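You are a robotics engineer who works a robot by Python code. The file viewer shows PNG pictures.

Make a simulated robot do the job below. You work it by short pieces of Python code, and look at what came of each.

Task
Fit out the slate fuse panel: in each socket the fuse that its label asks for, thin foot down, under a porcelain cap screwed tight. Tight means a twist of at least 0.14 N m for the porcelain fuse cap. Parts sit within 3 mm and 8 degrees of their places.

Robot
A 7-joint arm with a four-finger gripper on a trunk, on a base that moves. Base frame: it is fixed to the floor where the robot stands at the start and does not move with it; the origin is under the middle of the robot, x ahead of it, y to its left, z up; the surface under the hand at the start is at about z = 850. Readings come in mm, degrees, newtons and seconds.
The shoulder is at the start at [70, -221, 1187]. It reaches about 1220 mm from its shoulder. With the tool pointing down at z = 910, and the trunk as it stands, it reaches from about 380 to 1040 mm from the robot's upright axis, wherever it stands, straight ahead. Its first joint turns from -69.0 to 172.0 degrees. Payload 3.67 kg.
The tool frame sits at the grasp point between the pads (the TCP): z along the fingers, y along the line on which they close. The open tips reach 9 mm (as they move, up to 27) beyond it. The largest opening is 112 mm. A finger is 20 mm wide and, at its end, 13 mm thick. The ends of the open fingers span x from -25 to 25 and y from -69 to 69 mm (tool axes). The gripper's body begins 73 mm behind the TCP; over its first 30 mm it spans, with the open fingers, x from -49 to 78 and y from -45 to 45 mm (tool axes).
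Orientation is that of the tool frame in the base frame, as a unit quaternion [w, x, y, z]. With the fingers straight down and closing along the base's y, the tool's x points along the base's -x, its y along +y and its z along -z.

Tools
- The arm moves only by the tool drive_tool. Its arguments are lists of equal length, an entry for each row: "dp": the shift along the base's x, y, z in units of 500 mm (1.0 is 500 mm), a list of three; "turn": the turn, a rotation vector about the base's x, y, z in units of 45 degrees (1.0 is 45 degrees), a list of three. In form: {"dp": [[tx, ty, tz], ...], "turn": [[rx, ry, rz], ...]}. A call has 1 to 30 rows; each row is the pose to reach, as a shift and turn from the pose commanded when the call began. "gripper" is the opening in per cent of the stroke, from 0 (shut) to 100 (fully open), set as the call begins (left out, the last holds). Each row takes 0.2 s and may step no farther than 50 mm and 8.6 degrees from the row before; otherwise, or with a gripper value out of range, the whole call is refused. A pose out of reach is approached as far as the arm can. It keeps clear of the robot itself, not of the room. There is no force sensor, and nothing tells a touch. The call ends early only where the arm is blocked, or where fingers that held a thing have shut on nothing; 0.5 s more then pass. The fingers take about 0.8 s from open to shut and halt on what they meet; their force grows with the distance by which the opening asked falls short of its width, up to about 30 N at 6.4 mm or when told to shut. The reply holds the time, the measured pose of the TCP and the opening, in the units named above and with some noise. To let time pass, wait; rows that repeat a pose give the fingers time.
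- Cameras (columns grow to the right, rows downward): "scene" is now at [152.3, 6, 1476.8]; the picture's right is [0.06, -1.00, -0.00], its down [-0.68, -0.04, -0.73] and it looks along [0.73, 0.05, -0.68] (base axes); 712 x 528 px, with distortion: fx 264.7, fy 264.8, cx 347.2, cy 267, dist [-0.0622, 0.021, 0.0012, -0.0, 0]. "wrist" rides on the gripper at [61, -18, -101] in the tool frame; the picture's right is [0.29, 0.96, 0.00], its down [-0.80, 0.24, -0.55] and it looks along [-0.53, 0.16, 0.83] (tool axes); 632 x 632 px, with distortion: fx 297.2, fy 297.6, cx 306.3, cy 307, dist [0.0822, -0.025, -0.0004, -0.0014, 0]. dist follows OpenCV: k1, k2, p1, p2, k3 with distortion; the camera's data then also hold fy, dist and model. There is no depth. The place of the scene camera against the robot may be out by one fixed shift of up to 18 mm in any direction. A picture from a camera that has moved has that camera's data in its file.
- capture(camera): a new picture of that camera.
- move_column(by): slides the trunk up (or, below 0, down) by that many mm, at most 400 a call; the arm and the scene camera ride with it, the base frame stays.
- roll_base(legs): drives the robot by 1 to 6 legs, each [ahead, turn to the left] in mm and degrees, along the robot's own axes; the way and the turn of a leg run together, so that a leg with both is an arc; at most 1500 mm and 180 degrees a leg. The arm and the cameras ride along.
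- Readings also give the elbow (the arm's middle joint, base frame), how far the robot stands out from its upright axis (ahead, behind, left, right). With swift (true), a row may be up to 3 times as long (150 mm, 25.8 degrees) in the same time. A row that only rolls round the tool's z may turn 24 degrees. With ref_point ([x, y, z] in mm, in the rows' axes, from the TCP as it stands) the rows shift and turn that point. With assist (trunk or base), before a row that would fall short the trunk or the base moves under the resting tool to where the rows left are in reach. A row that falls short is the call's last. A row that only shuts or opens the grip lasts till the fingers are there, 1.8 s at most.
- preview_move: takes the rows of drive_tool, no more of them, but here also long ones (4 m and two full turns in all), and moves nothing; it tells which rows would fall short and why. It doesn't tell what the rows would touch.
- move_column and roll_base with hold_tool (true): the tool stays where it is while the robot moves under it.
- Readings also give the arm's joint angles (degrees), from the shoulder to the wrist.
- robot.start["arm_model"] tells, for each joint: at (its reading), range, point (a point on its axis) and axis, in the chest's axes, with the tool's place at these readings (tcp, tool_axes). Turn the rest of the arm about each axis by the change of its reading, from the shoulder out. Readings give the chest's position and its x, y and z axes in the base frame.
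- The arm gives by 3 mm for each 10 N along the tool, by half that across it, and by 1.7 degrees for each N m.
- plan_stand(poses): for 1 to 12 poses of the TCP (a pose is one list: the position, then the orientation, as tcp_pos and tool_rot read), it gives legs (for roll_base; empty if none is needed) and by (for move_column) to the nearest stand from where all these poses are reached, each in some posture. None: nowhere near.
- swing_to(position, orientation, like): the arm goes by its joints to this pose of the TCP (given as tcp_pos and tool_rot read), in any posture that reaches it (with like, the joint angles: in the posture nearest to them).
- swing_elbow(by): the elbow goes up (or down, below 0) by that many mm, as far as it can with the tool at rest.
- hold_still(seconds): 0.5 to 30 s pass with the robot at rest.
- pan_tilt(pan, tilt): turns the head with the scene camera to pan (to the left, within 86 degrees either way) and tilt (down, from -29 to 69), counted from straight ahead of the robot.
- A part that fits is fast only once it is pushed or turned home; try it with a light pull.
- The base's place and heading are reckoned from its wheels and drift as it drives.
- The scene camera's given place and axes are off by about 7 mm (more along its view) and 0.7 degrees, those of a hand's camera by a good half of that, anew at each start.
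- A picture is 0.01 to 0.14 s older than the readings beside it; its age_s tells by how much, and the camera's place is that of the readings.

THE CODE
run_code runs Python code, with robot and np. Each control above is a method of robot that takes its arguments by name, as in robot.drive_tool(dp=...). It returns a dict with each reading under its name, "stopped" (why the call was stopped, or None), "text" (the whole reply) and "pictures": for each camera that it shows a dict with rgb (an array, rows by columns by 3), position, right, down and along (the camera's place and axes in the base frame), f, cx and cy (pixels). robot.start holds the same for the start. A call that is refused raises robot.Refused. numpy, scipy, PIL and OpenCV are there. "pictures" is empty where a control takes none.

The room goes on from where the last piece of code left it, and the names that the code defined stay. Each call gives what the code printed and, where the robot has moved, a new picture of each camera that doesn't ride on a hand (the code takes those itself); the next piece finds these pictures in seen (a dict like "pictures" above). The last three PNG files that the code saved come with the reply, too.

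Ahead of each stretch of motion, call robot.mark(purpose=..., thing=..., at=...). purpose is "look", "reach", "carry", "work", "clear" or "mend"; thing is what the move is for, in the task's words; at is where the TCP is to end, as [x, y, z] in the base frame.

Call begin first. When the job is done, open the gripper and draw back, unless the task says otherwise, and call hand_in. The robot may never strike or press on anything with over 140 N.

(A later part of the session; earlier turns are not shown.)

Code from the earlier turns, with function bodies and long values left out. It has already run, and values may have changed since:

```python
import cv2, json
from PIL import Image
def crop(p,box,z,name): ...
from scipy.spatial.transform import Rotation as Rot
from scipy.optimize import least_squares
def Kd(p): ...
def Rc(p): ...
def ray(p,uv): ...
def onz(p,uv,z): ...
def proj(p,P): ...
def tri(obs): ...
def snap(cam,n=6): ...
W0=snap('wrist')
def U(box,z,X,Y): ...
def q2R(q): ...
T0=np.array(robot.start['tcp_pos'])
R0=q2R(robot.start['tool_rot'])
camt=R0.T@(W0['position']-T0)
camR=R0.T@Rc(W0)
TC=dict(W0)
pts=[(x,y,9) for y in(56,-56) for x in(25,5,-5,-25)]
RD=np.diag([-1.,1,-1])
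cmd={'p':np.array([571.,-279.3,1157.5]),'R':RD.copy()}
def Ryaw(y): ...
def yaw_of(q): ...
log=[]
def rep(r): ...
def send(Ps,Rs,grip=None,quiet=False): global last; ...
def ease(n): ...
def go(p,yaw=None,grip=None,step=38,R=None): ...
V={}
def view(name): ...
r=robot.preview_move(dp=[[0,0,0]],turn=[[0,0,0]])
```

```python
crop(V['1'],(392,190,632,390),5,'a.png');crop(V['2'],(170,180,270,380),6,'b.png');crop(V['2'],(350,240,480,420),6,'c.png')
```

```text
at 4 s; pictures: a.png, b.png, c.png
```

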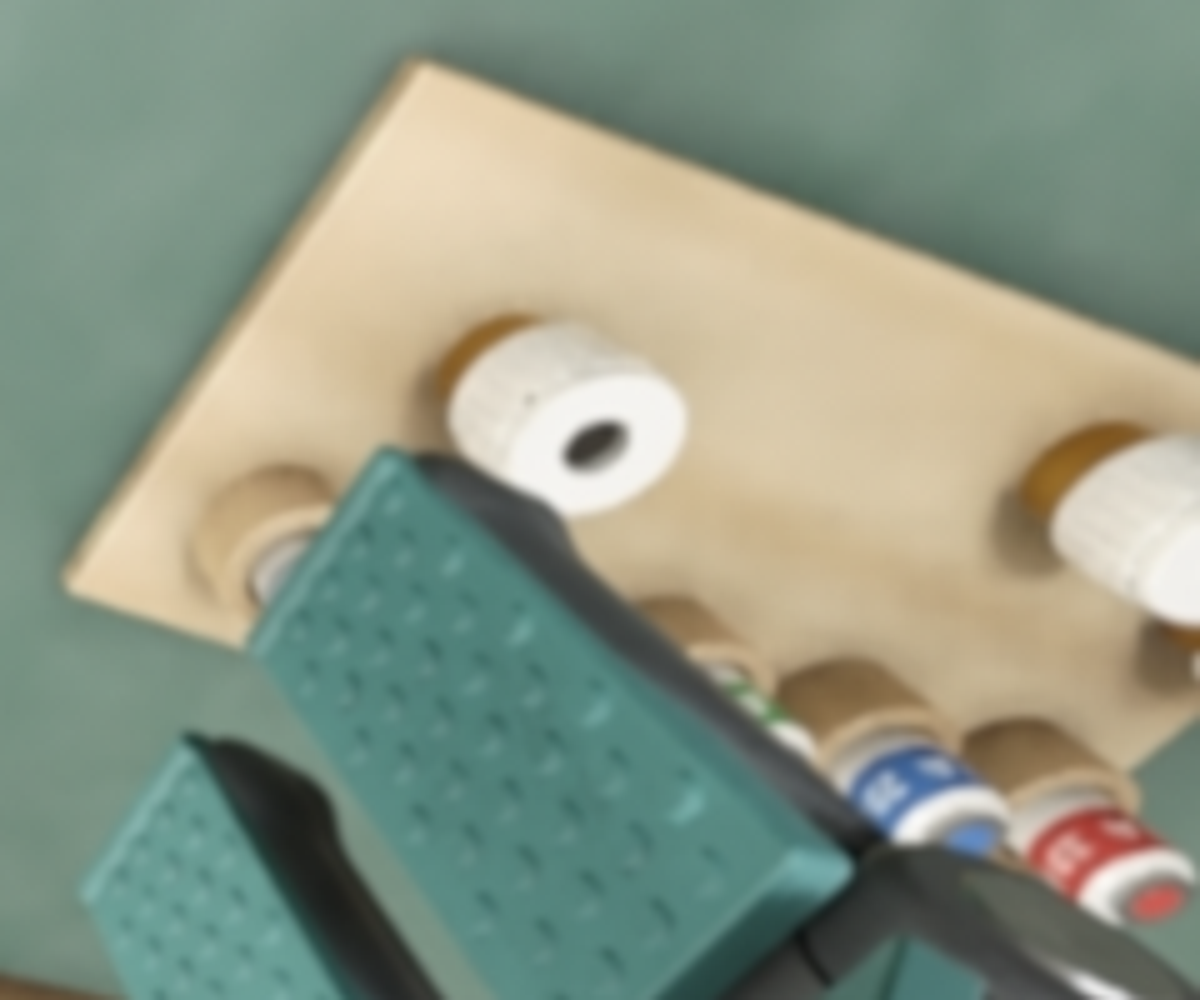

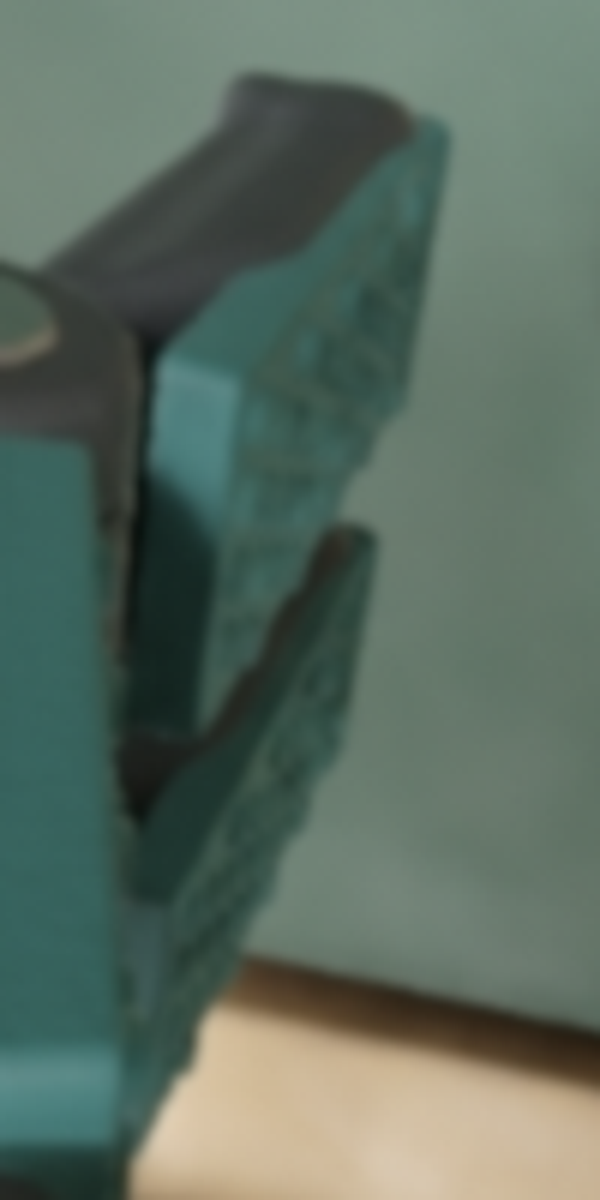

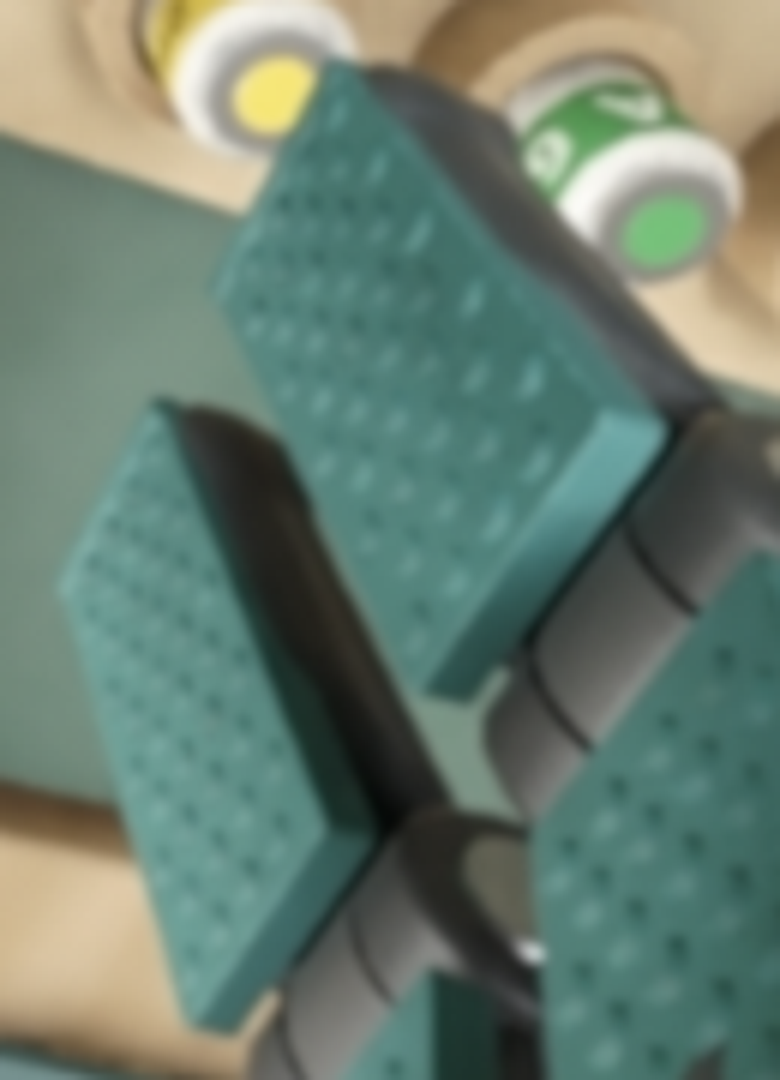

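```python
OBS={}
def ob(name,view,box,z,X,Y): OBS.setdefault(name,{})[view]=U(box,z,X,Y)
ob('cap3','0',(390,260),5,899,380);ob('cap3','1',(392,190),5,596,445);ob('cap3','2',(260,100),6,791,355)
ob('bc','0',(390,260),5,775,110);ob('bc','1',(392,190),5,425,58);ob('bc','2',(0,0),2,671,50)
ob('bc2','1',(392,190),5,68,590);ob('bc2','2',(260,100),6,72,805)
ob('fred','1',(392,190),5,1156,903);ob('fred','2',(410,150),5,848,846)
ob('sgrey','0',(205,90),5,911,622);ob('sgrey','1',(0,0),5,943,207)
ob('bgrey','0',(205,90),5,887,592);ob('bgrey','1',(0,0),5,1000,241)
ob('scr','0',(205,90),5,988,730);ob('scr','1',(0,0),5,1265,562)
for k,o in OBS.items(): print(k,tri([(V[v],uv) for v,uv in o.items()]))
def corr(p,x):
    q=dict(p);R=Rc(p);q['position']=p['position']+R@camR.T@x[3:6];R=R@Rot.from_rotvec(x[:3],degrees=True).as_matrix();q['right'],q['down'],q['along']=R.T;return q
def res(x):
    out=[]
    for k,o in OBS.items():
        if k=='sgrey':continue
        ob_=[(corr(V[v],np.r_[x,0,0,0]),uv) for v,uv in o.items()];X,_=tri(ob_)
        for p,uv in ob_: out+=list(proj(p,X)[0]-uv)
    return np.r_[out,x/0.4*0.4]
f=least_squares(res,np.zeros(3));print(f.x,f.fun)
xr=f.x
for k,o in OBS.items(): print(k,tri([(corr(V[v],np.r_[xr,0,0,0]),uv) for v,uv in o.items()]))
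# fingers
F={112.4:[U((390,260),5,*a) for a in[(393,97),(258,298),(197,385),(89,545)]]+[U((20,160),5,*a) for a in[(746,155),(737,432),(729,552),(722,758)]],
 67.1:[U((350,240),6,*a) for a in[(327,60),(208,295),(157,400),(55,595)]]+[U((170,180),6,*a) for a in[(450,125),(407,410),(378,535),(343,760)]]}
TC['position']=np.array([61.2,-19.7,-100.9])
def resf(x):
    c=corr(TC,x[:6]);out=[]
    for i,(g,uv) in enumerate(F.items()):
        P=[(xx,s*(g/2+x[10]),x[6+i]) for s in(1,-1) for xx in(x[8],x[9],-x[9],-x[8])]
        out+=list((proj(c,P)-uv).ravel())
    return np.r_[out,(x[:3]-xr)/0.2*.5,(x[6]-9)*2,x[10]*.5]
f=least_squares(resf,np.r_[xr,0,0,0,9,20,25,5,0]);print(f.x,f.fun, corr(TC,f.x[:6])['position'])
```

```text
cap3 (array([672.55, 152.67, 903.32]), [0.44, 0.66, 0.85])
bc (array([618.69,  97.89, 861.49]), [0.39, 0.36, 0.68])
bc2 (array([757.73,  89.25, 863.44]), [0.75, 0.75])
fred (array([735.4 , 338.58, 919.63]), [0.82, 0.82])
sgrey (array([ 581.65, -181.54,  911.1 ]), [0.24, 0.24])
bgrey (array([ 582.14, -181.43,  885.04]), [0.24, 0.24])
scr (array([ 608.9 , -137.96,  876.16]), [0.09, 0.09])
[ 0.08  0.15 -0.1 ] [-0.15  0.34  0.22 -0.64  0.01  0.28 -0.35  0.1   0.41 -0.13  0.01 -0.19
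  0.17 -0.28 -0.22  0.43  0.5  -0.16 -0.71  0.29 -0.09  0.1   0.09 -0.21
 -0.16  0.19  0.18 -0.35  0.08  0.15 -0.1 ]
cap3 (array([671.32, 153.16, 903.35]), [0.54, 0.68, 0.16])
bc (array([617.54,  98.28, 861.47]), [0.41, 0.36, 0.08])
bc2 (array([756.84,  89.82, 863.6 ]), [0.42, 0.42])
fred (array([734.19, 339.7 , 919.28]), [0.46, 0.46])
sgrey (array([ 581.07, -181.19,  911.11]), [0.14, 0.14])
bgrey (array([ 581.52, -181.05,  885.05]), [0.15, 0.15])
scr (array([ 608.13, -137.51,  876.21]), [0.3, 0.3])
[ 0.28 -0.03 -0.08 -0.73 -0.36  4.84  9.   23.6  25.2   5.06  0.58] [ 0.35  0.08 -0.48  0.   -0.37  0.23  0.07 -0.57 -0.09 -0.39 -0.25  0.08
  0.33  0.02 -0.35  0.36  0.85 -0.3  -0.02  0.26 -0.62  0.34  0.28 -0.84
  0.6   0.41 -0.56  0.41  0.54  0.34 -0.38 -0.55  0.5  -0.45  0.06 -0.
  0.29] [ 60.47 -20.06 -96.06]
at 4 s; pictures: none, as the robot has not moved
```

```python
XC=np.array([0.15,0.08,-0.1,0,0,0.])
def resf2(x):
    c=corr(TC,np.r_[XC[:3],x[:3]]);out=[]
    for i,(g,uv) in enumerate(F.items()):
        P=[(xx,s*(g/2+x[5]),x[6+i]) for s in(1,-1) for xx in(x[3],x[4],-x[4],-x[3])]
        out+=list((proj(c,P)-uv).ravel())
    return np.r_[out,(x[6]-9)*2,x[5]*.5]
f=least_squares(resf2,np.r_[0,0,0,25,5,0,9,20]);print(f.x,np.std(f.fun));XC[3:]=f.x[:3]
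def C(v): return corr(V[v],XC)
for k,o in OBS.items(): print(k,tri([(C(v),uv) for v,uv in o.items()]))
def circ(c,r,z,n=72): a=np.linspace(0,2*np.pi,n);return np.c_[c[0]+r*np.cos(a),c[1]+r*np.sin(a),np.full(n,z)]
def overlay(p,box,z,curves,name):
    im=np.array(Image.fromarray(p['rgb']).crop(box).resize(((box[2]-box[0])*z,(box[3]-box[1])*z),Image.BICUBIC))
    cols=[(255,0,0),(0,0,255),(255,0,255),(0,160,0),(255,128,0),(0,200,200)]
    for i,cv in enumerate(curves):
        uv=(proj(p,cv)+.5-np.array(box[:2]))*z
        for u in uv: cv2.circle(im,(int(u[0]),int(u[1])),1,cols[i%6],-1)
    Image.fromarray(im).save(name)
zt=914.3
FP={'grey':onz(C('2'),U((260,100),6,396,787),zt),'green':onz(C('2'),U((410,150),5,254,641),zt),'blue':onz(C('2'),U((410,150),5,558,748),zt),'red':onz(C('2'),U((410,150),5,848,846),zt),'yel':onz(C('2'),U((260,100),6,816,935),zt)}
print(FP)
def fm(c): return [circ(c,4.7,zt),circ(c,8,zt),circ(c,11,zt-4),circ(c,12.5,884),circ(c,18,884),circ(c,18,857)]
overlay(C('2'),(290,170,420,280),8,fm(FP['grey'])+fm(FP['yel']),'a.png')
overlay(C('2'),(410,220,610,340),6,fm(FP['green'])+fm(FP['red']),'b.png')
```

```text
[-0.61 -0.68  5.05 25.19  5.06  0.56  9.   23.55] 0.42804326953464567
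cap3 (array([671.99, 152.39, 897.29]), [0.49, 0.76, 0.3])
bc (array([618.  ,  97.23, 855.73]), [0.2, 0.33, 0.13])
bc2 (array([757.43,  88.7 , 857.91]), [0.42, 0.42])
fred (array([735.4 , 340.34, 912.43]), [0.56, 0.56])
sgrey (array([ 581.43, -182.39,  905.84]), [0.09, 0.09])
bgrey (array([ 581.85, -182.28,  879.76]), [0.1, 0.1])
scr (array([ 608.52, -138.73,  870.73]), [0.25, 0.25])
{'grey': array([722.84, 124.3 , 914.3 ]), 'green': array([728.24, 231.46, 914.3 ]), 'blue': array([731.52, 284.88, 914.3 ]), 'red': array([734.24, 338.38, 914.3 ]), 'yel': array([725.5 , 178.04, 914.3 ])}
at 4 s; pictures: a.png, b.png
```

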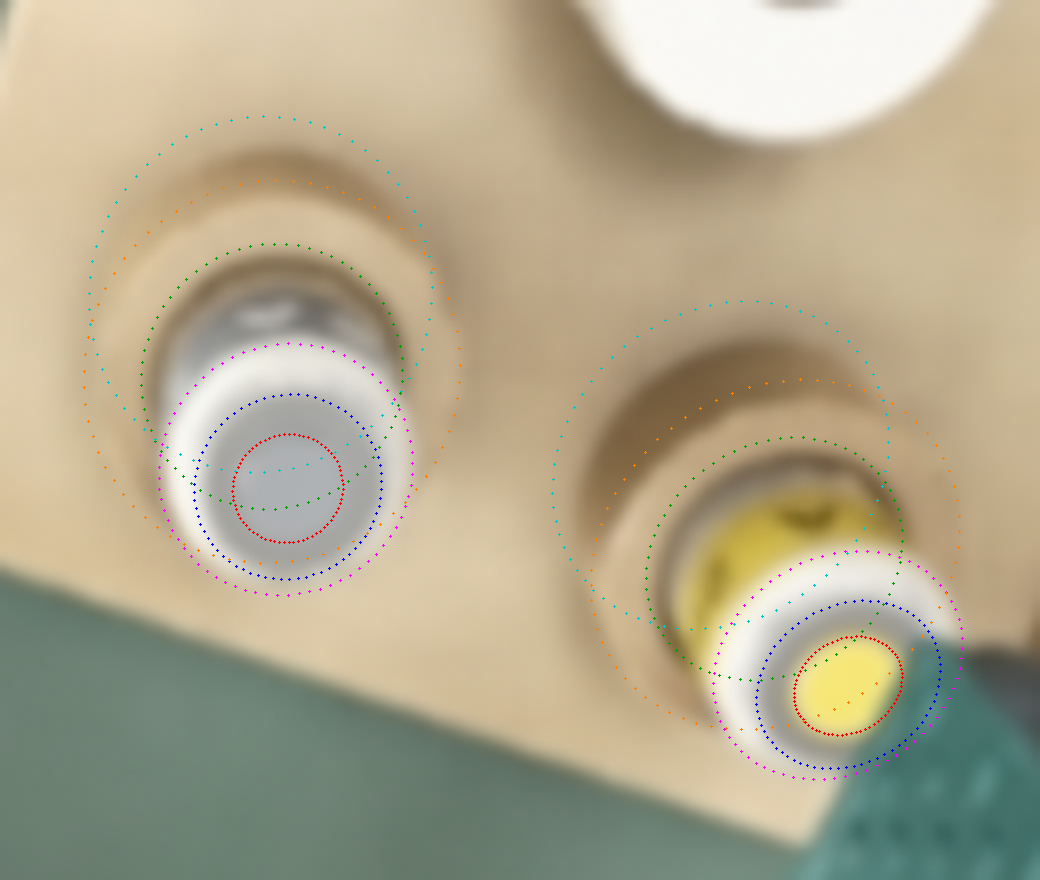

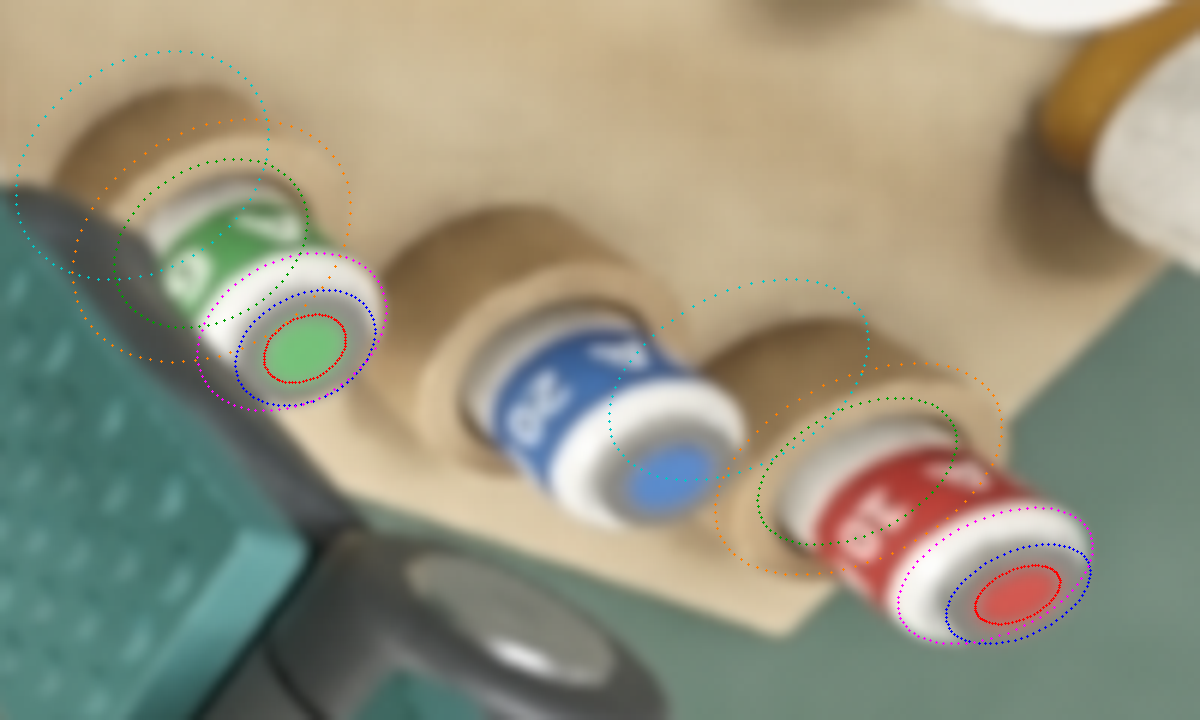

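```python
r=go([724.5,125.2,960],grip=34);print(r['text'])
view('3');crop(V['3'],(0,0,632,500),2,'a.png');crop(V['3'],(250,190,420,370),6,'b.png');crop(V['3'],(432,180,632,420),5,'c.png')
```

```text
t 4.4 stop None tcp [723.0, 123.9, 960.3] cmd [724.5 125.2 960. ] yaw 0.11 lean [-0.11 -0.23] grip 38.4 J [135.2, -14.6, 25.2, 93.2, -12.1, -41.5, 37.0]
clock: 4.4
tcp_pos: [723.0, 123.9, 960.3]
tool_rot: [-0.001, -0.001, 1.0, -0.002]
grip_width: 38.4
joint angles: [135.2, -14.6, 25.2, 93.2, -12.1, -41.5, 37.0]
elbow: [444.7, -75.0, 1517.6]
joints allow a turn about the tool's z of: [10.0, -240.0]
trunk travel left (down, up): [-635.0, 205.0]
robot x, y, heading: [-1.7, -0.2, 0.1]
stands out: [794.0, 280.0, 300.0, 303.0]
chest position: [-0.4, 1.0, 1186.3]
chest axes: [[1.0, 0.0, 0.0002], [0.0, 1.0, -0.0003], [-0.0002, 0.0003, 1.0]]
head pan, tilt: [3.6, 42.7]
3 cam in tool [  61.74  -17.48 -100.91]
at 4 s; pictures: scene, a.png, b.png, c.png
```

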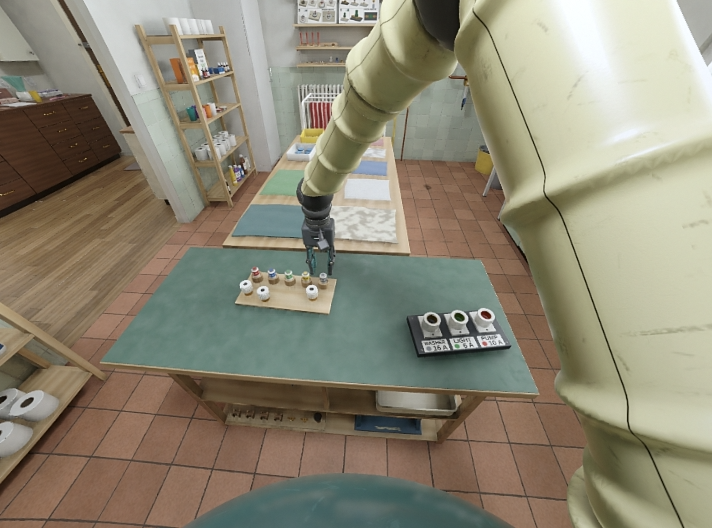

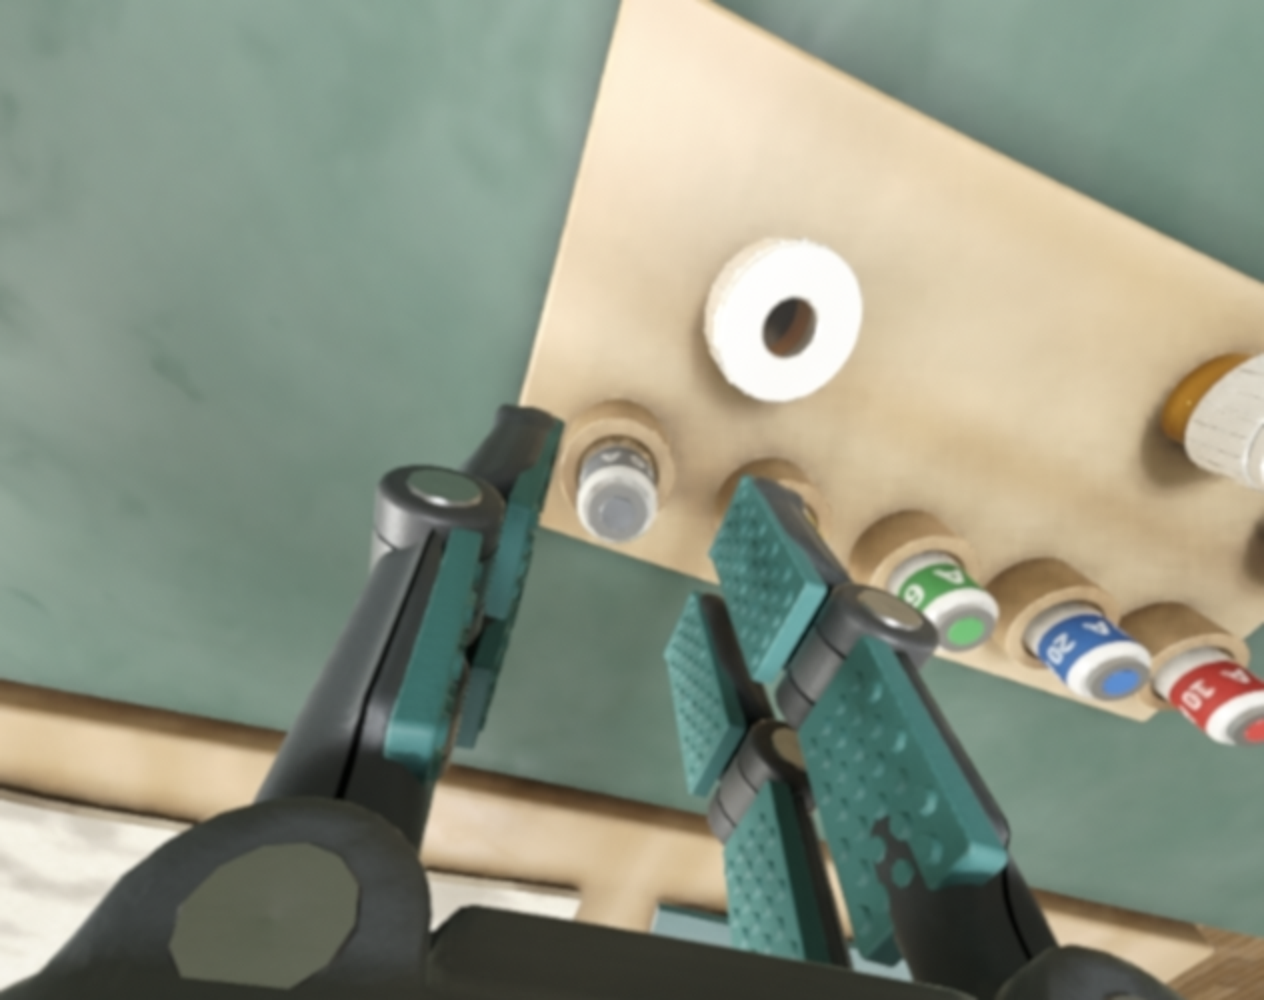

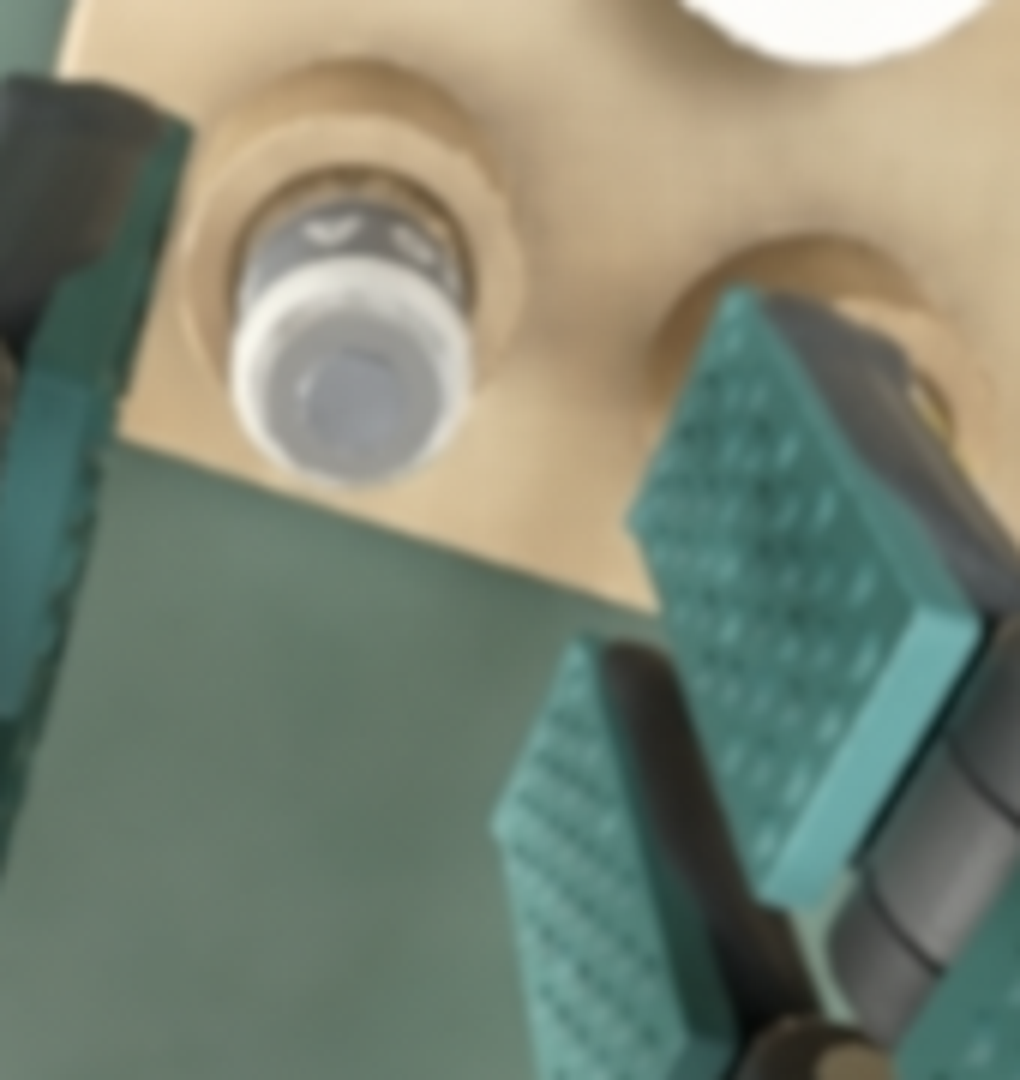

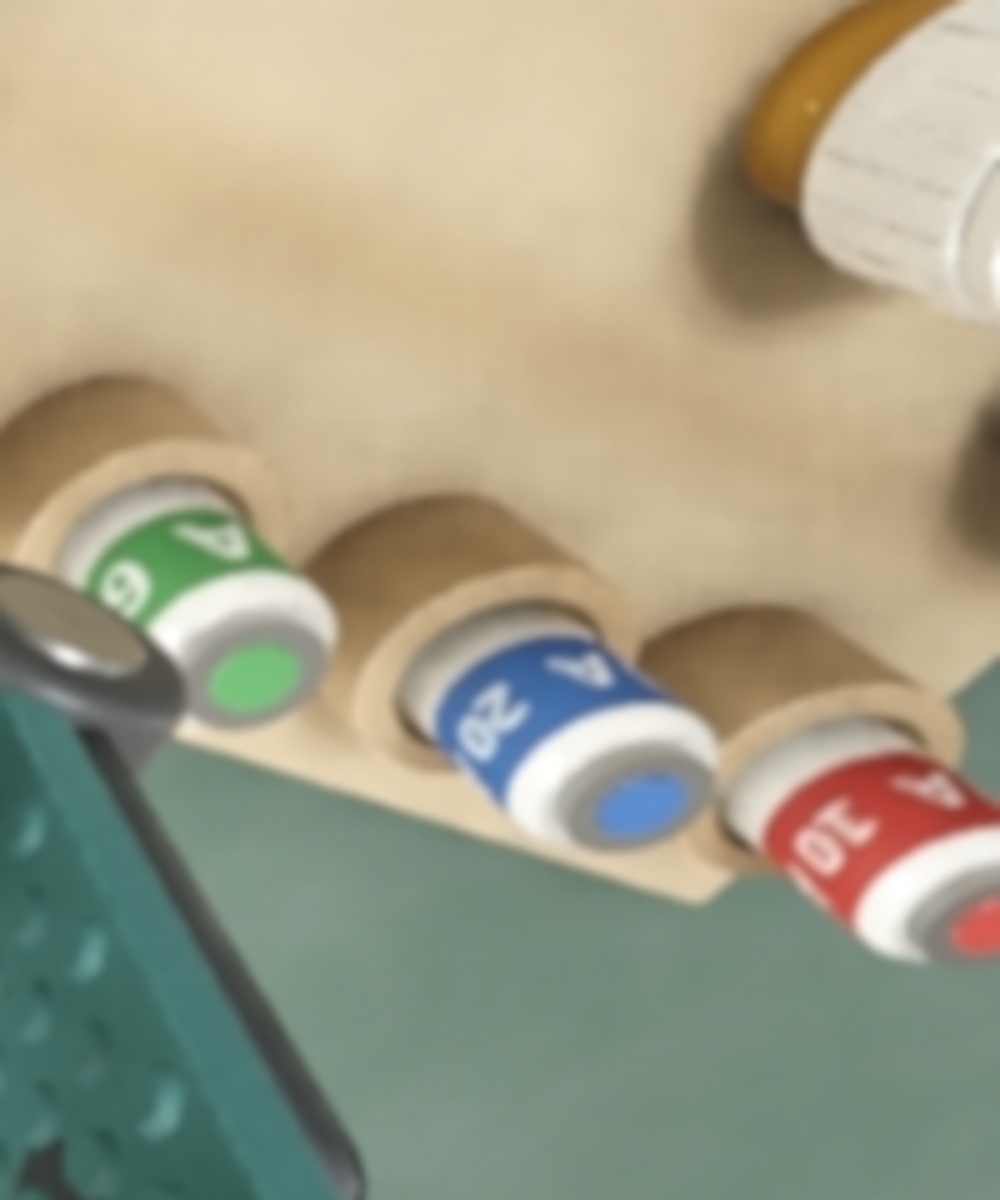

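```python
ob('fgrey','2',(260,100),6,396,787);ob('fgrey','3',(250,190),6,356,401)
ob('fgreen','2',(410,150),5,254,641);ob('fgreen','3',(432,180),5,255,677)
ob('fblue','2',(410,150),5,558,748);ob('fblue','3',(432,180),5,643,806)
ob('cap3','3',(0,0),2,789.5,327.5)
ob('bc3','2',(410,150),5,657,882);ob('bc3','3',(432,180),5,705,907)
for k in V: print(k,V[k]['position']-V[k]['cmd'],V[k]['tcp']-V[k]['cmd'])
for k,o in OBS.items(): print(k,tri([(C(v),uv) for v,uv in o.items()]))
DV={}
def BA(sig_t=0.8,sig_r=0.08,sig_px=0.3,verbose=True):
    global PT
    vs=sorted({v for o in OBS.values() for v in o});ks=[k for k in OBS if len(OBS[k])>1]
    x0=np.r_[XC[:3],np.zeros(6*len(vs)),np.concatenate([tri([(corr(V[v],XC),uv) for v,uv in OBS[k].items()])[0] for k in ks])]
    def rs(x):
        d=x[3:3+6*len(vs)].reshape(-1,6);P=x[3+6*len(vs):].reshape(-1,3);out=[]
        for i,v in enumerate(vs):
            c=corr(V[v],np.r_[x[:3],XC[3:]]+d[i]);js=[j for j,k in enumerate(ks) if v in OBS[k]]
            if js: out+=list(((proj(c,P[js])-[OBS[ks[j]][v] for j in js])/sig_px).ravel())
        return np.r_[out,(x[:3]-[.15,.05,-.1])/.2,(d[:,:3]/sig_r).ravel(),(d[:,3:]/sig_t).ravel()]
    f=least_squares(rs,x0,loss='soft_l1',f_scale=2);x=f.x;d=x[3:3+6*len(vs)].reshape(-1,6)
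    for i,v in enumerate(vs): DV[v]=np.r_[x[:3],XC[3:]]+d[i]
    PT=dict(zip(ks,x[3+6*len(vs):].reshape(-1,3)))
    if verbose:
        print('rot',x[:3],'maxres',abs(f.fun).max())
        for i,v in enumerate(vs): print(v,d[i])
        for k in PT: print(k,PT[k])
def C(v): return corr(V[v],DV.get(v,XC))
BA()
tc=corr(TC,XC)
for a,xx in zip([(730,287),(625,522),(577,635),(490,828)],(25.2,5.06,-5.06,-25.2)):
    o,v=ray(tc,U((250,190),6,*a)); print(o+v*(xx-o[0])/v[0], o+v*(19.7-o[1])/v[1])
print(onz(tc,U((250,190),6,194,125),27))
def tool_from_cam(c):
    R=Rc(c)@Rc(tc).T; return c['position']-R@tc['position'],R
print(tool_from_cam(C('3')))
```

```text
0 [-60.9 -20.7 100.4] [-0.2  0.1 -0.1]
1 [-61.2 -20.2 101.7] [ 0.1 -0.4  0. ]
2 [-62.1 -19.3 103.6] [-0.6 -1.2  2.9]
3 [-63.  -18.5 101.4] [-1.5 -1.3  0.3]
cap3 (array([671.89, 152.35, 897.35]), [0.45, 0.83, 0.2, 0.25])
bc (array([618.  ,  97.23, 855.73]), [0.2, 0.33, 0.13])
bc2 (array([757.43,  88.7 , 857.91]), [0.42, 0.42])
fred (array([735.4 , 340.34, 912.43]), [0.56, 0.56])
sgrey (array([ 581.43, -182.39,  905.84]), [0.09, 0.09])
bgrey (array([ 581.85, -182.28,  879.76]), [0.1, 0.1])
scr (array([ 608.52, -138.73,  870.73]), [0.25, 0.25])
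fgrey (array([726.87, 126.55, 901.61]), [0.2, 0.2])
fgreen (array([730.5 , 235.87, 907.9 ]), [0.11, 0.11])
fblue (array([733.77, 290.99, 907.98]), [0.01, 0.01])
bc3 (array([774.45, 381.72, 855.96]), [0.11, 0.11])
rot [ 0.17  0.08 -0.13] maxres 0.8503891708630817
0 [-0.02 -0.01  0.02 -0.01 -0.06 -0.13]
1 [ 0.01  0.03 -0.05  0.2   0.15  0.33]
2 [ 0.01 -0.03  0.03 -0.11  0.07 -0.12]
3 [-0.    0.   -0.   -0.08 -0.16 -0.08]
cap3 [671.71 152.27 897.25]
bc [617.81  97.25 855.36]
bc2 [757.09  88.7  857.81]
fred [736.41 345.   908.84]
sgrey [ 581.33 -182.39  905.68]
bgrey [ 581.75 -182.3   879.61]
scr [ 608.42 -138.74  870.61]
fgrey [726.87 126.44 901.83]
fgreen [730.92 236.46 906.98]
fblue [733.98 291.36 907.53]
bc3 [774.76 382.33 855.29]
[25.2  19.21 26.26] [24.76 19.7  27.76]
[ 5.06 19.69 27.93] [ 5.04 19.7  27.97]
[-5.06 19.5  26.92] [-5.39 19.7  27.54]
[-25.2   19.22  26.58] [-26.24  19.7   28.06]
[ 24.88 -19.77  27.  ]
(array([722.71, 125.86, 960.46]), array([[-1., -0., -0.],
       [-0.,  1., -0.],
       [ 0., -0., -1.]]))
at 4 s; pictures: none, as the robot has not moved
```

```python
g=onz(C('3'),OBS['fgrey']['3'],907.5);tp,_=tool_from_cam(C('3'));off=cmd['p']-tp;print(g,off)
go([g[0]+off[0],g[1]+off[1],917.2])
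view('4')
print(tool_from_cam(C('4'))[0])
crop(V['4'],(230,190,420,400),5,'a.png')
```

```text
[724.52 125.78 907.5 ] [ 1.79 -0.66 -0.46]
t 5.2 stop None tcp [727.1, 126.7, 916.4] cmd [726.31 125.12 917.2 ] yaw -0.00 lean [-0.11 -0.11] grip 38.4 J [130.8, -14.2, 25.6, 92.5, -16.9, -39.0, 40.5]
4 cam in tool [ 61.3  -20.1  -99.74]
[727.18 126.34 915.35]
at 5 s; pictures: scene, a.png
```

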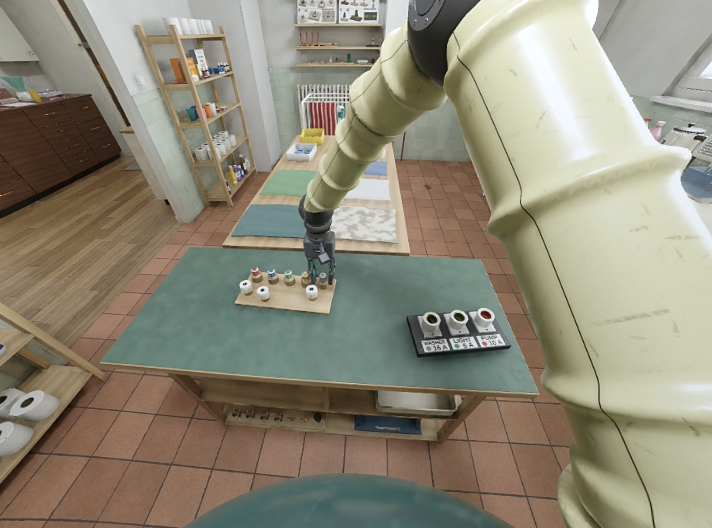

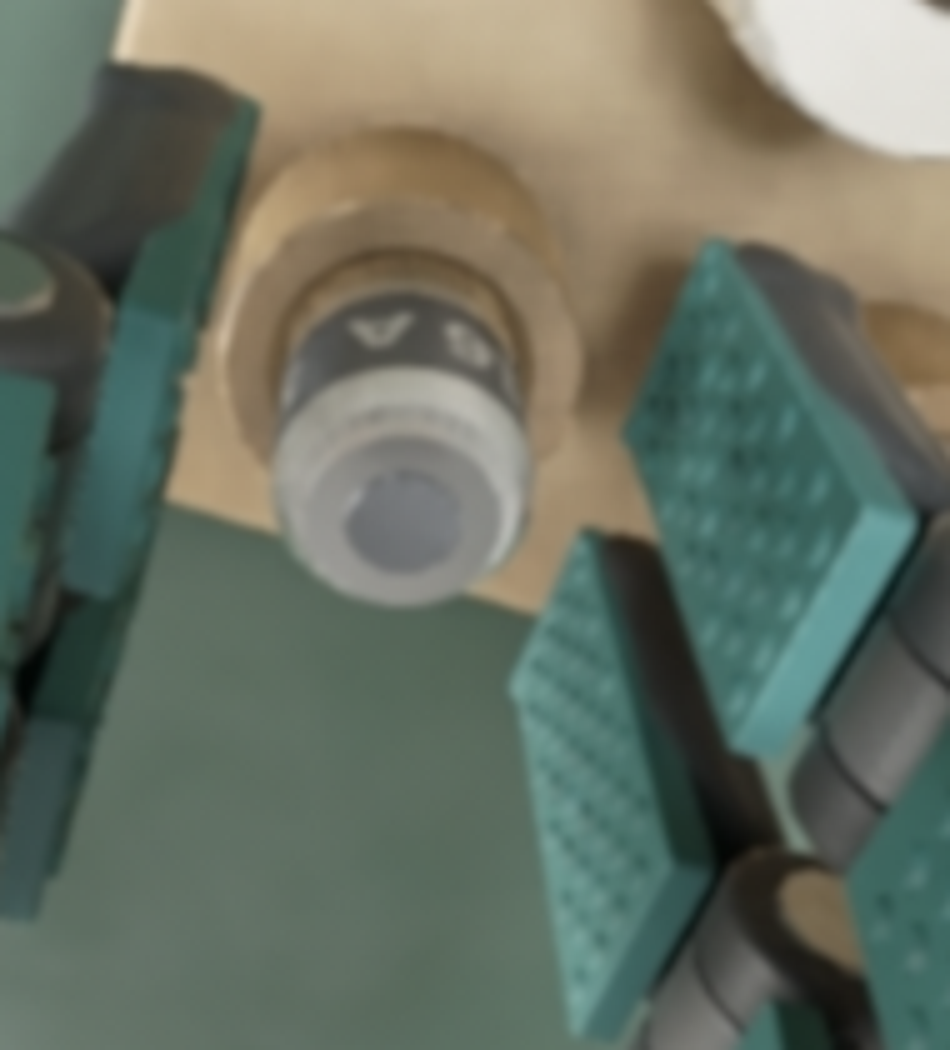

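```python
ob('fgrey','4',(230,190),5,404,522)
print(onz(C('4'),OBS['fgrey']['4'],907.5),tri([(C(v),uv) for v,uv in OBS['fgrey'].items()]))
zt=907.5
def fm(c): return [circ(c,4.8,zt),circ(c,8.3,zt-.5),circ(c,11.25,zt-5),circ(c,12.2,881),circ(c,18,881),circ(c,18,856)]
overlay(C('4'),(250,200,370,330),8,fm(onz(C('4'),OBS['fgrey']['4'],907.5)),'a.png')
c=PT['sgrey']
sm=lambda c:[circ(c,14,905.7),circ(c,23,909),circ(c,5.5,879.6),circ(c,14,889),circ(c,16,909),circ(c,23,879)]
overlay(C('1'),(130,0,260,120),8,sm(c),'b.png')
overlay(C('0'),(340,170,420,250),12,sm(c),'c.png')
```

```text
[725.56 125.65 907.5 ] (array([724.23, 125.29, 909.37]), [0.33, 0.52, 0.24])
at 5 s; pictures: a.png, b.png, c.png
```

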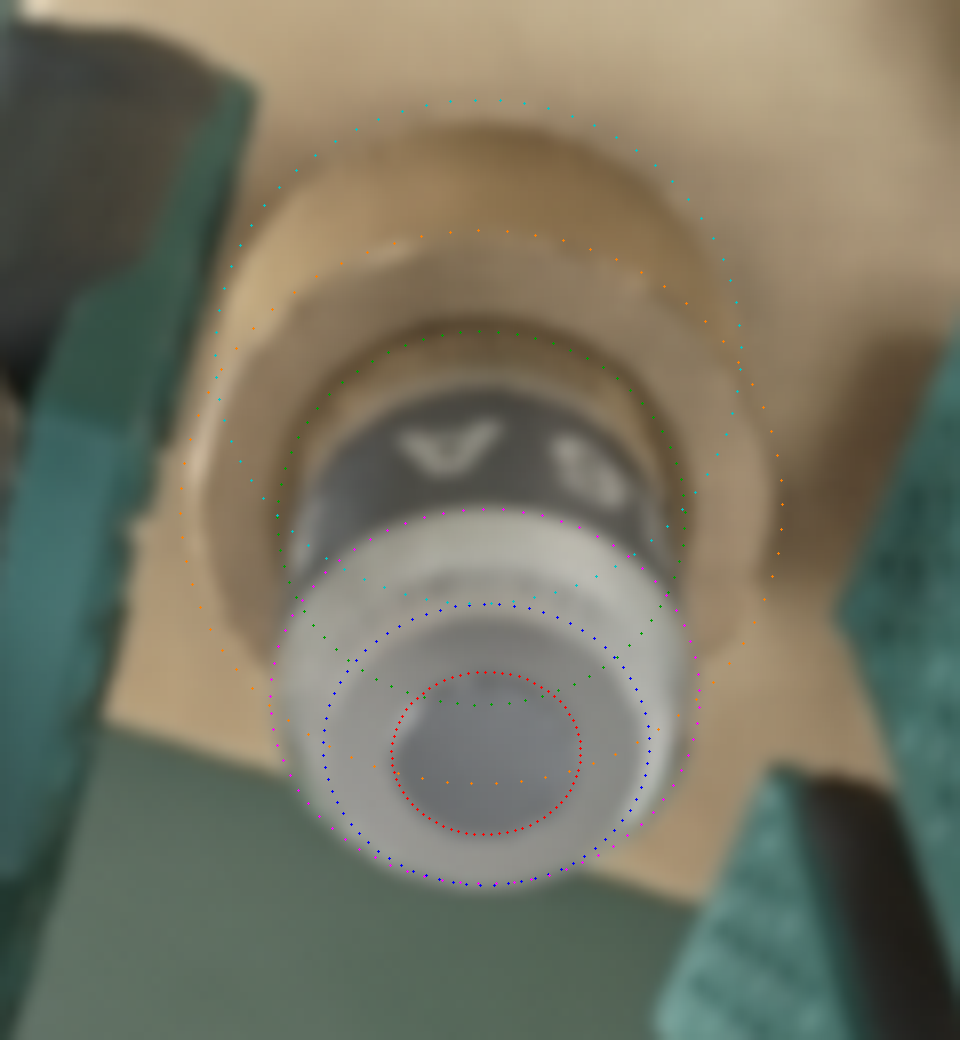

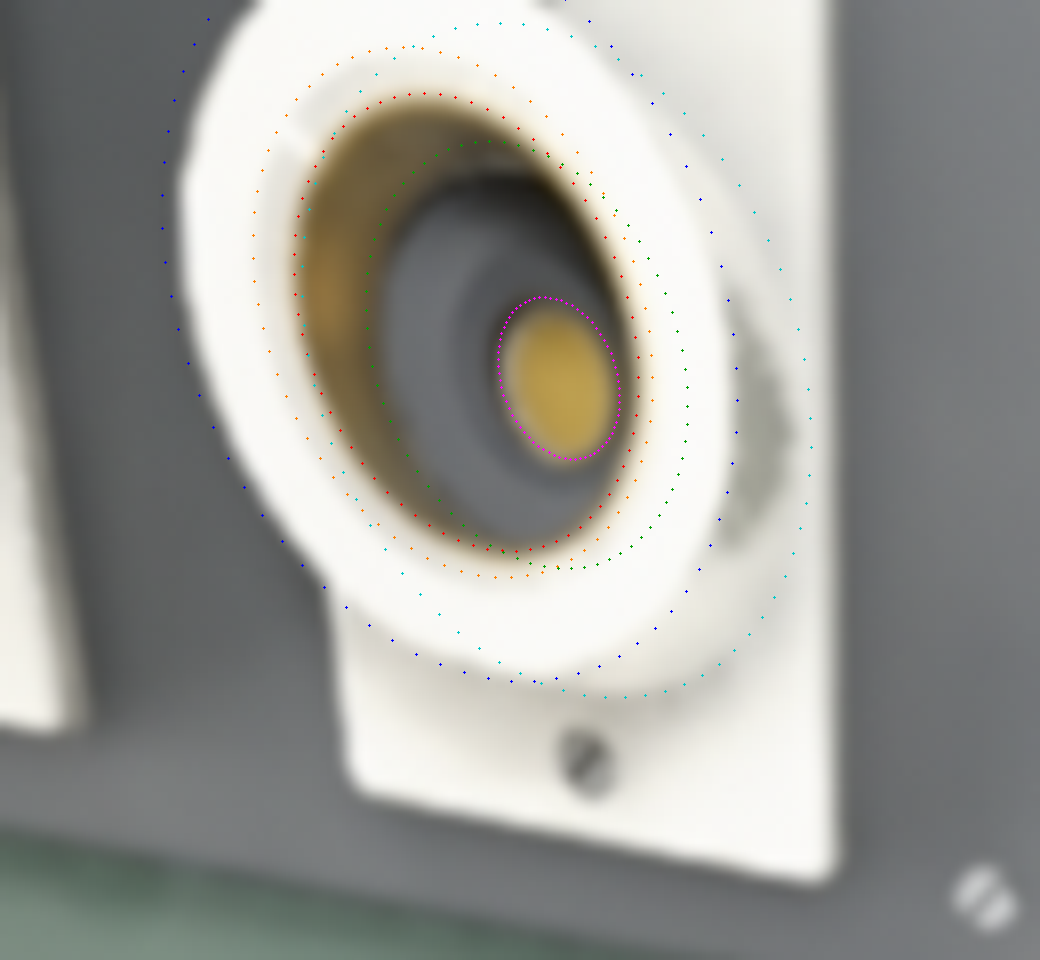

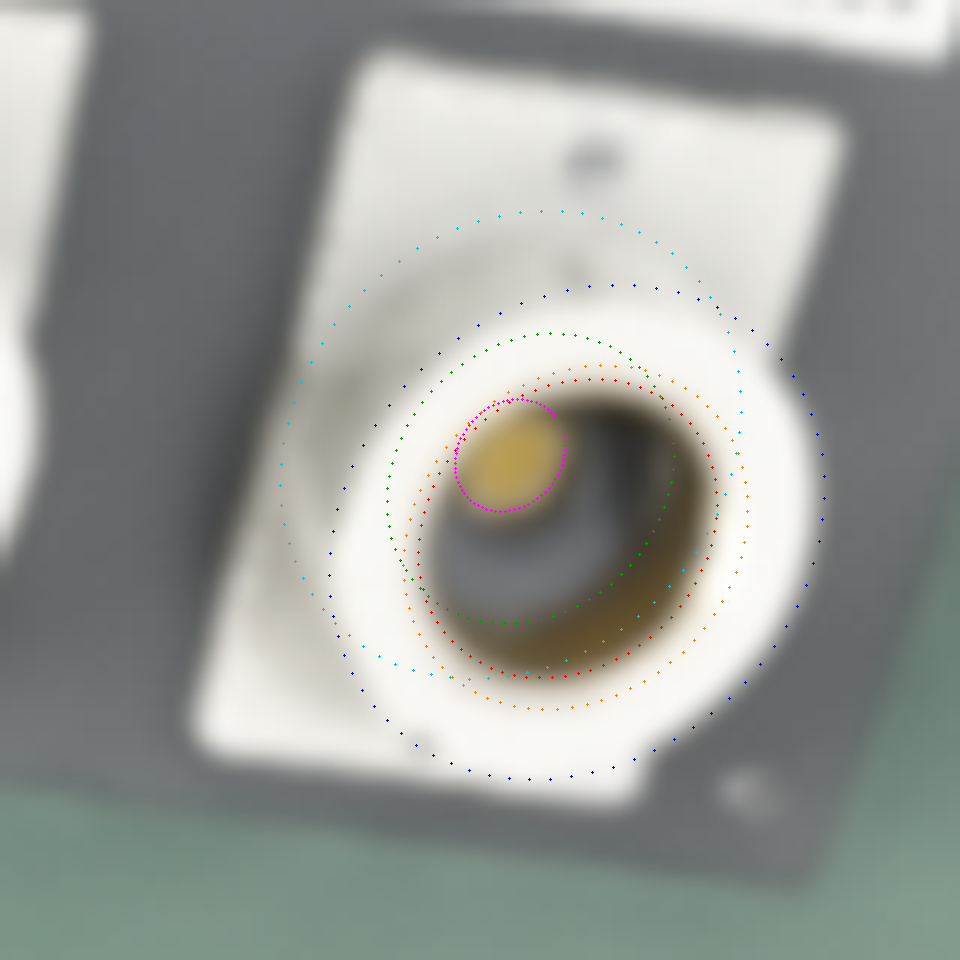

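```python
go(cmd['p']+[-1.5,-0.5,1.5])
def grip(g,n=1): return send([cmd['p']]*n,[cmd['R']]*n,g)
grip(12)
view('5');print(tool_from_cam(C('5'))[0])
crop(V['5'],(230,190,420,400),5,'a.png')
```

```text
t 5.7 stop None tcp [725.2, 125.3, 918.9] cmd [724.81 124.62 918.7 ] yaw 0.11 lean [ 0.   -0.11] grip 38.4 J [131.1, -14.1, 25.6, 92.8, -16.8, -38.9, 40.4]
t 6.5 stop None tcp [725.7, 124.9, 918.6] cmd [724.81 124.62 918.7 ] yaw 0.11 lean [-0.11 -0.11] grip 19.2 J [131.1, -14.1, 25.6, 92.8, -16.8, -39.0, 40.4]
5 cam in tool [ 62.44 -19.37 -98.74]
[724.59 125.07 916.49]
at 7 s; pictures: scene, a.png
```

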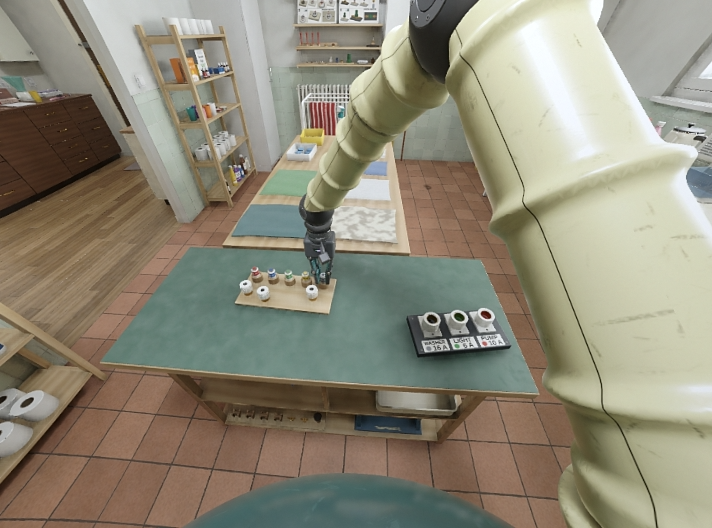

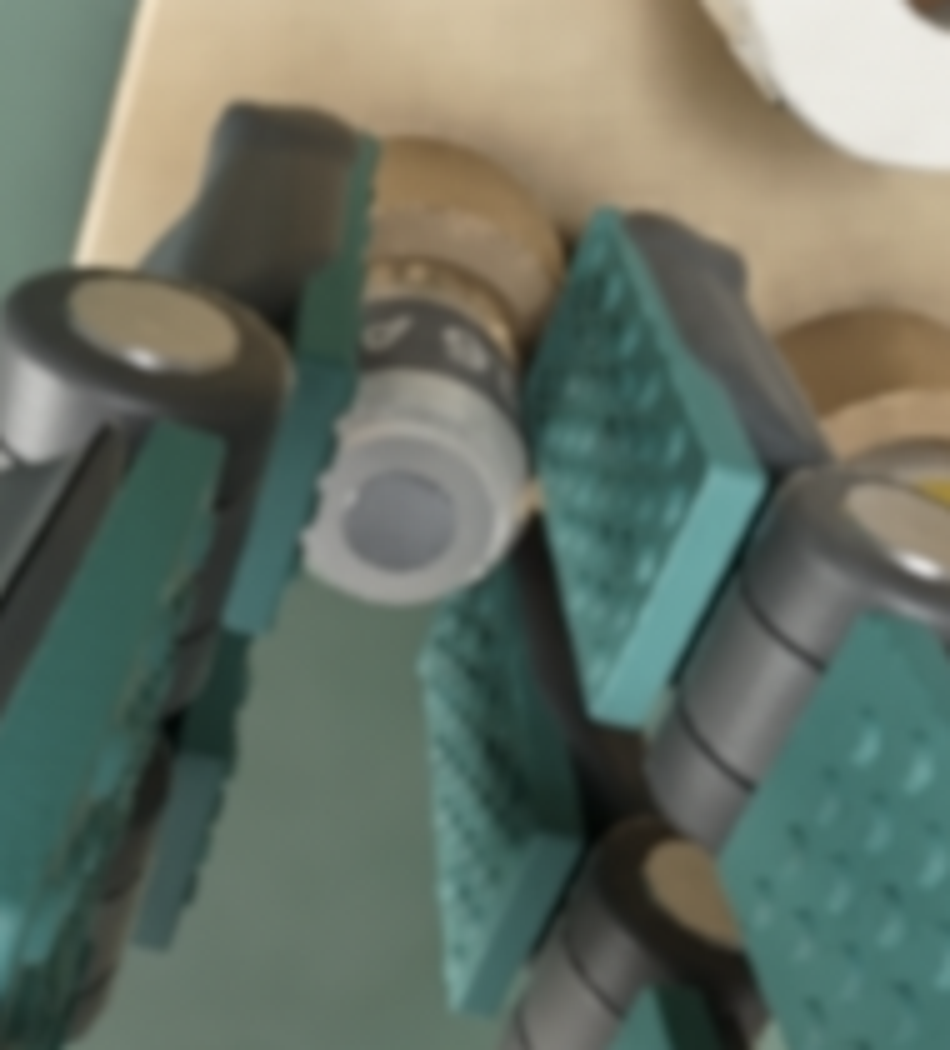

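```python
from scipy.ndimage import gaussian_filter1d
def arc(p1,up,down,h,yaw=None,grip=None,vmax=44,vend=16):
    """rise straight by `up`, sweep across (bulging to height h), come straight down the last `down` mm"""
    p0=cmd['p'].copy();p1=np.array(p1,float);a=p0+[0,0,up];b=p1+[0,0,down]
    hc=(h-(a[2]+b[2])/8)/0.75
    c1=np.r_[a[:2],max(hc,a[2])];c2=np.r_[b[:2],max(hc,b[2])]
    t=np.linspace(0,1,300)[:,None]
    P=np.vstack([p0+(a-p0)*t[:-1],(1-t)**3*a+3*t*(1-t)**2*c1+3*t*t*(1-t)*c2+t**3*b,b+(p1-b)*t[1:]])
    fr=np.r_[np.zeros(299),(3*t*t-2*t**3)[:,0],np.ones(299)]
    y0=np.degrees(np.arctan2(*(cmd['R']@RD.T)[[1,0],0]));y0+=360*round((cmd.get('yaw',0)-y0)/360);y1=y0 if yaw is None else yaw
    ds=np.linalg.norm(np.diff(P,axis=0),axis=1);s=np.r_[0,np.cumsum(ds)]
    v=np.minimum(vmax,np.sqrt(vend**2+2*9*np.minimum(s,s[-1]-s)))
    T=np.r_[0,np.cumsum(np.maximum(ds/v[1:],abs(np.diff(fr)*(y1-y0))/8.2)+1e-9)];n=int(np.ceil(T[-1]))
    tt=np.arange(1,n+1)/n*T[-1]
    Ps=np.c_[[np.interp(tt,T,P[:,i]) for i in range(3)]].T;Rs=[Ryaw(y0+(y1-y0)*f_) for f_ in np.interp(tt,T,fr)]
    for i in range(0,n,30):
        r=send(list(Ps[i:i+30]),Rs[i:i+30],grip)
        if r['stopped']: break
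    cmd['yaw']=y1;return r
robot.mark(purpose='carry',thing='16 A fuse',at=[581.5,-182.3,941])
arc([581.5,-182.4,990],40,5,1010)
view('6');print(tool_from_cam(C('6'))[0])
crop(V['6'],(0,0,632,500),2,'a.png')
overlay(C('6'),(250,170,390,320),7,sm(PT['sgrey'])[:2],'b.png')
```

```text
t 9.4 stop None tcp [581.8, -182.2, 989.8] cmd [ 581.5 -182.4  990. ] yaw 0.11 lean [-0.11 -0.11] grip 19.2 J [150.8, 8.2, 10.2, 126.8, -26.8, -28.0, 29.0]
6 cam in tool [ 61.04 -18.48 -99.94]
[ 582.25 -181.14  988.98]
at 9 s; pictures: scene, a.png, b.png
```

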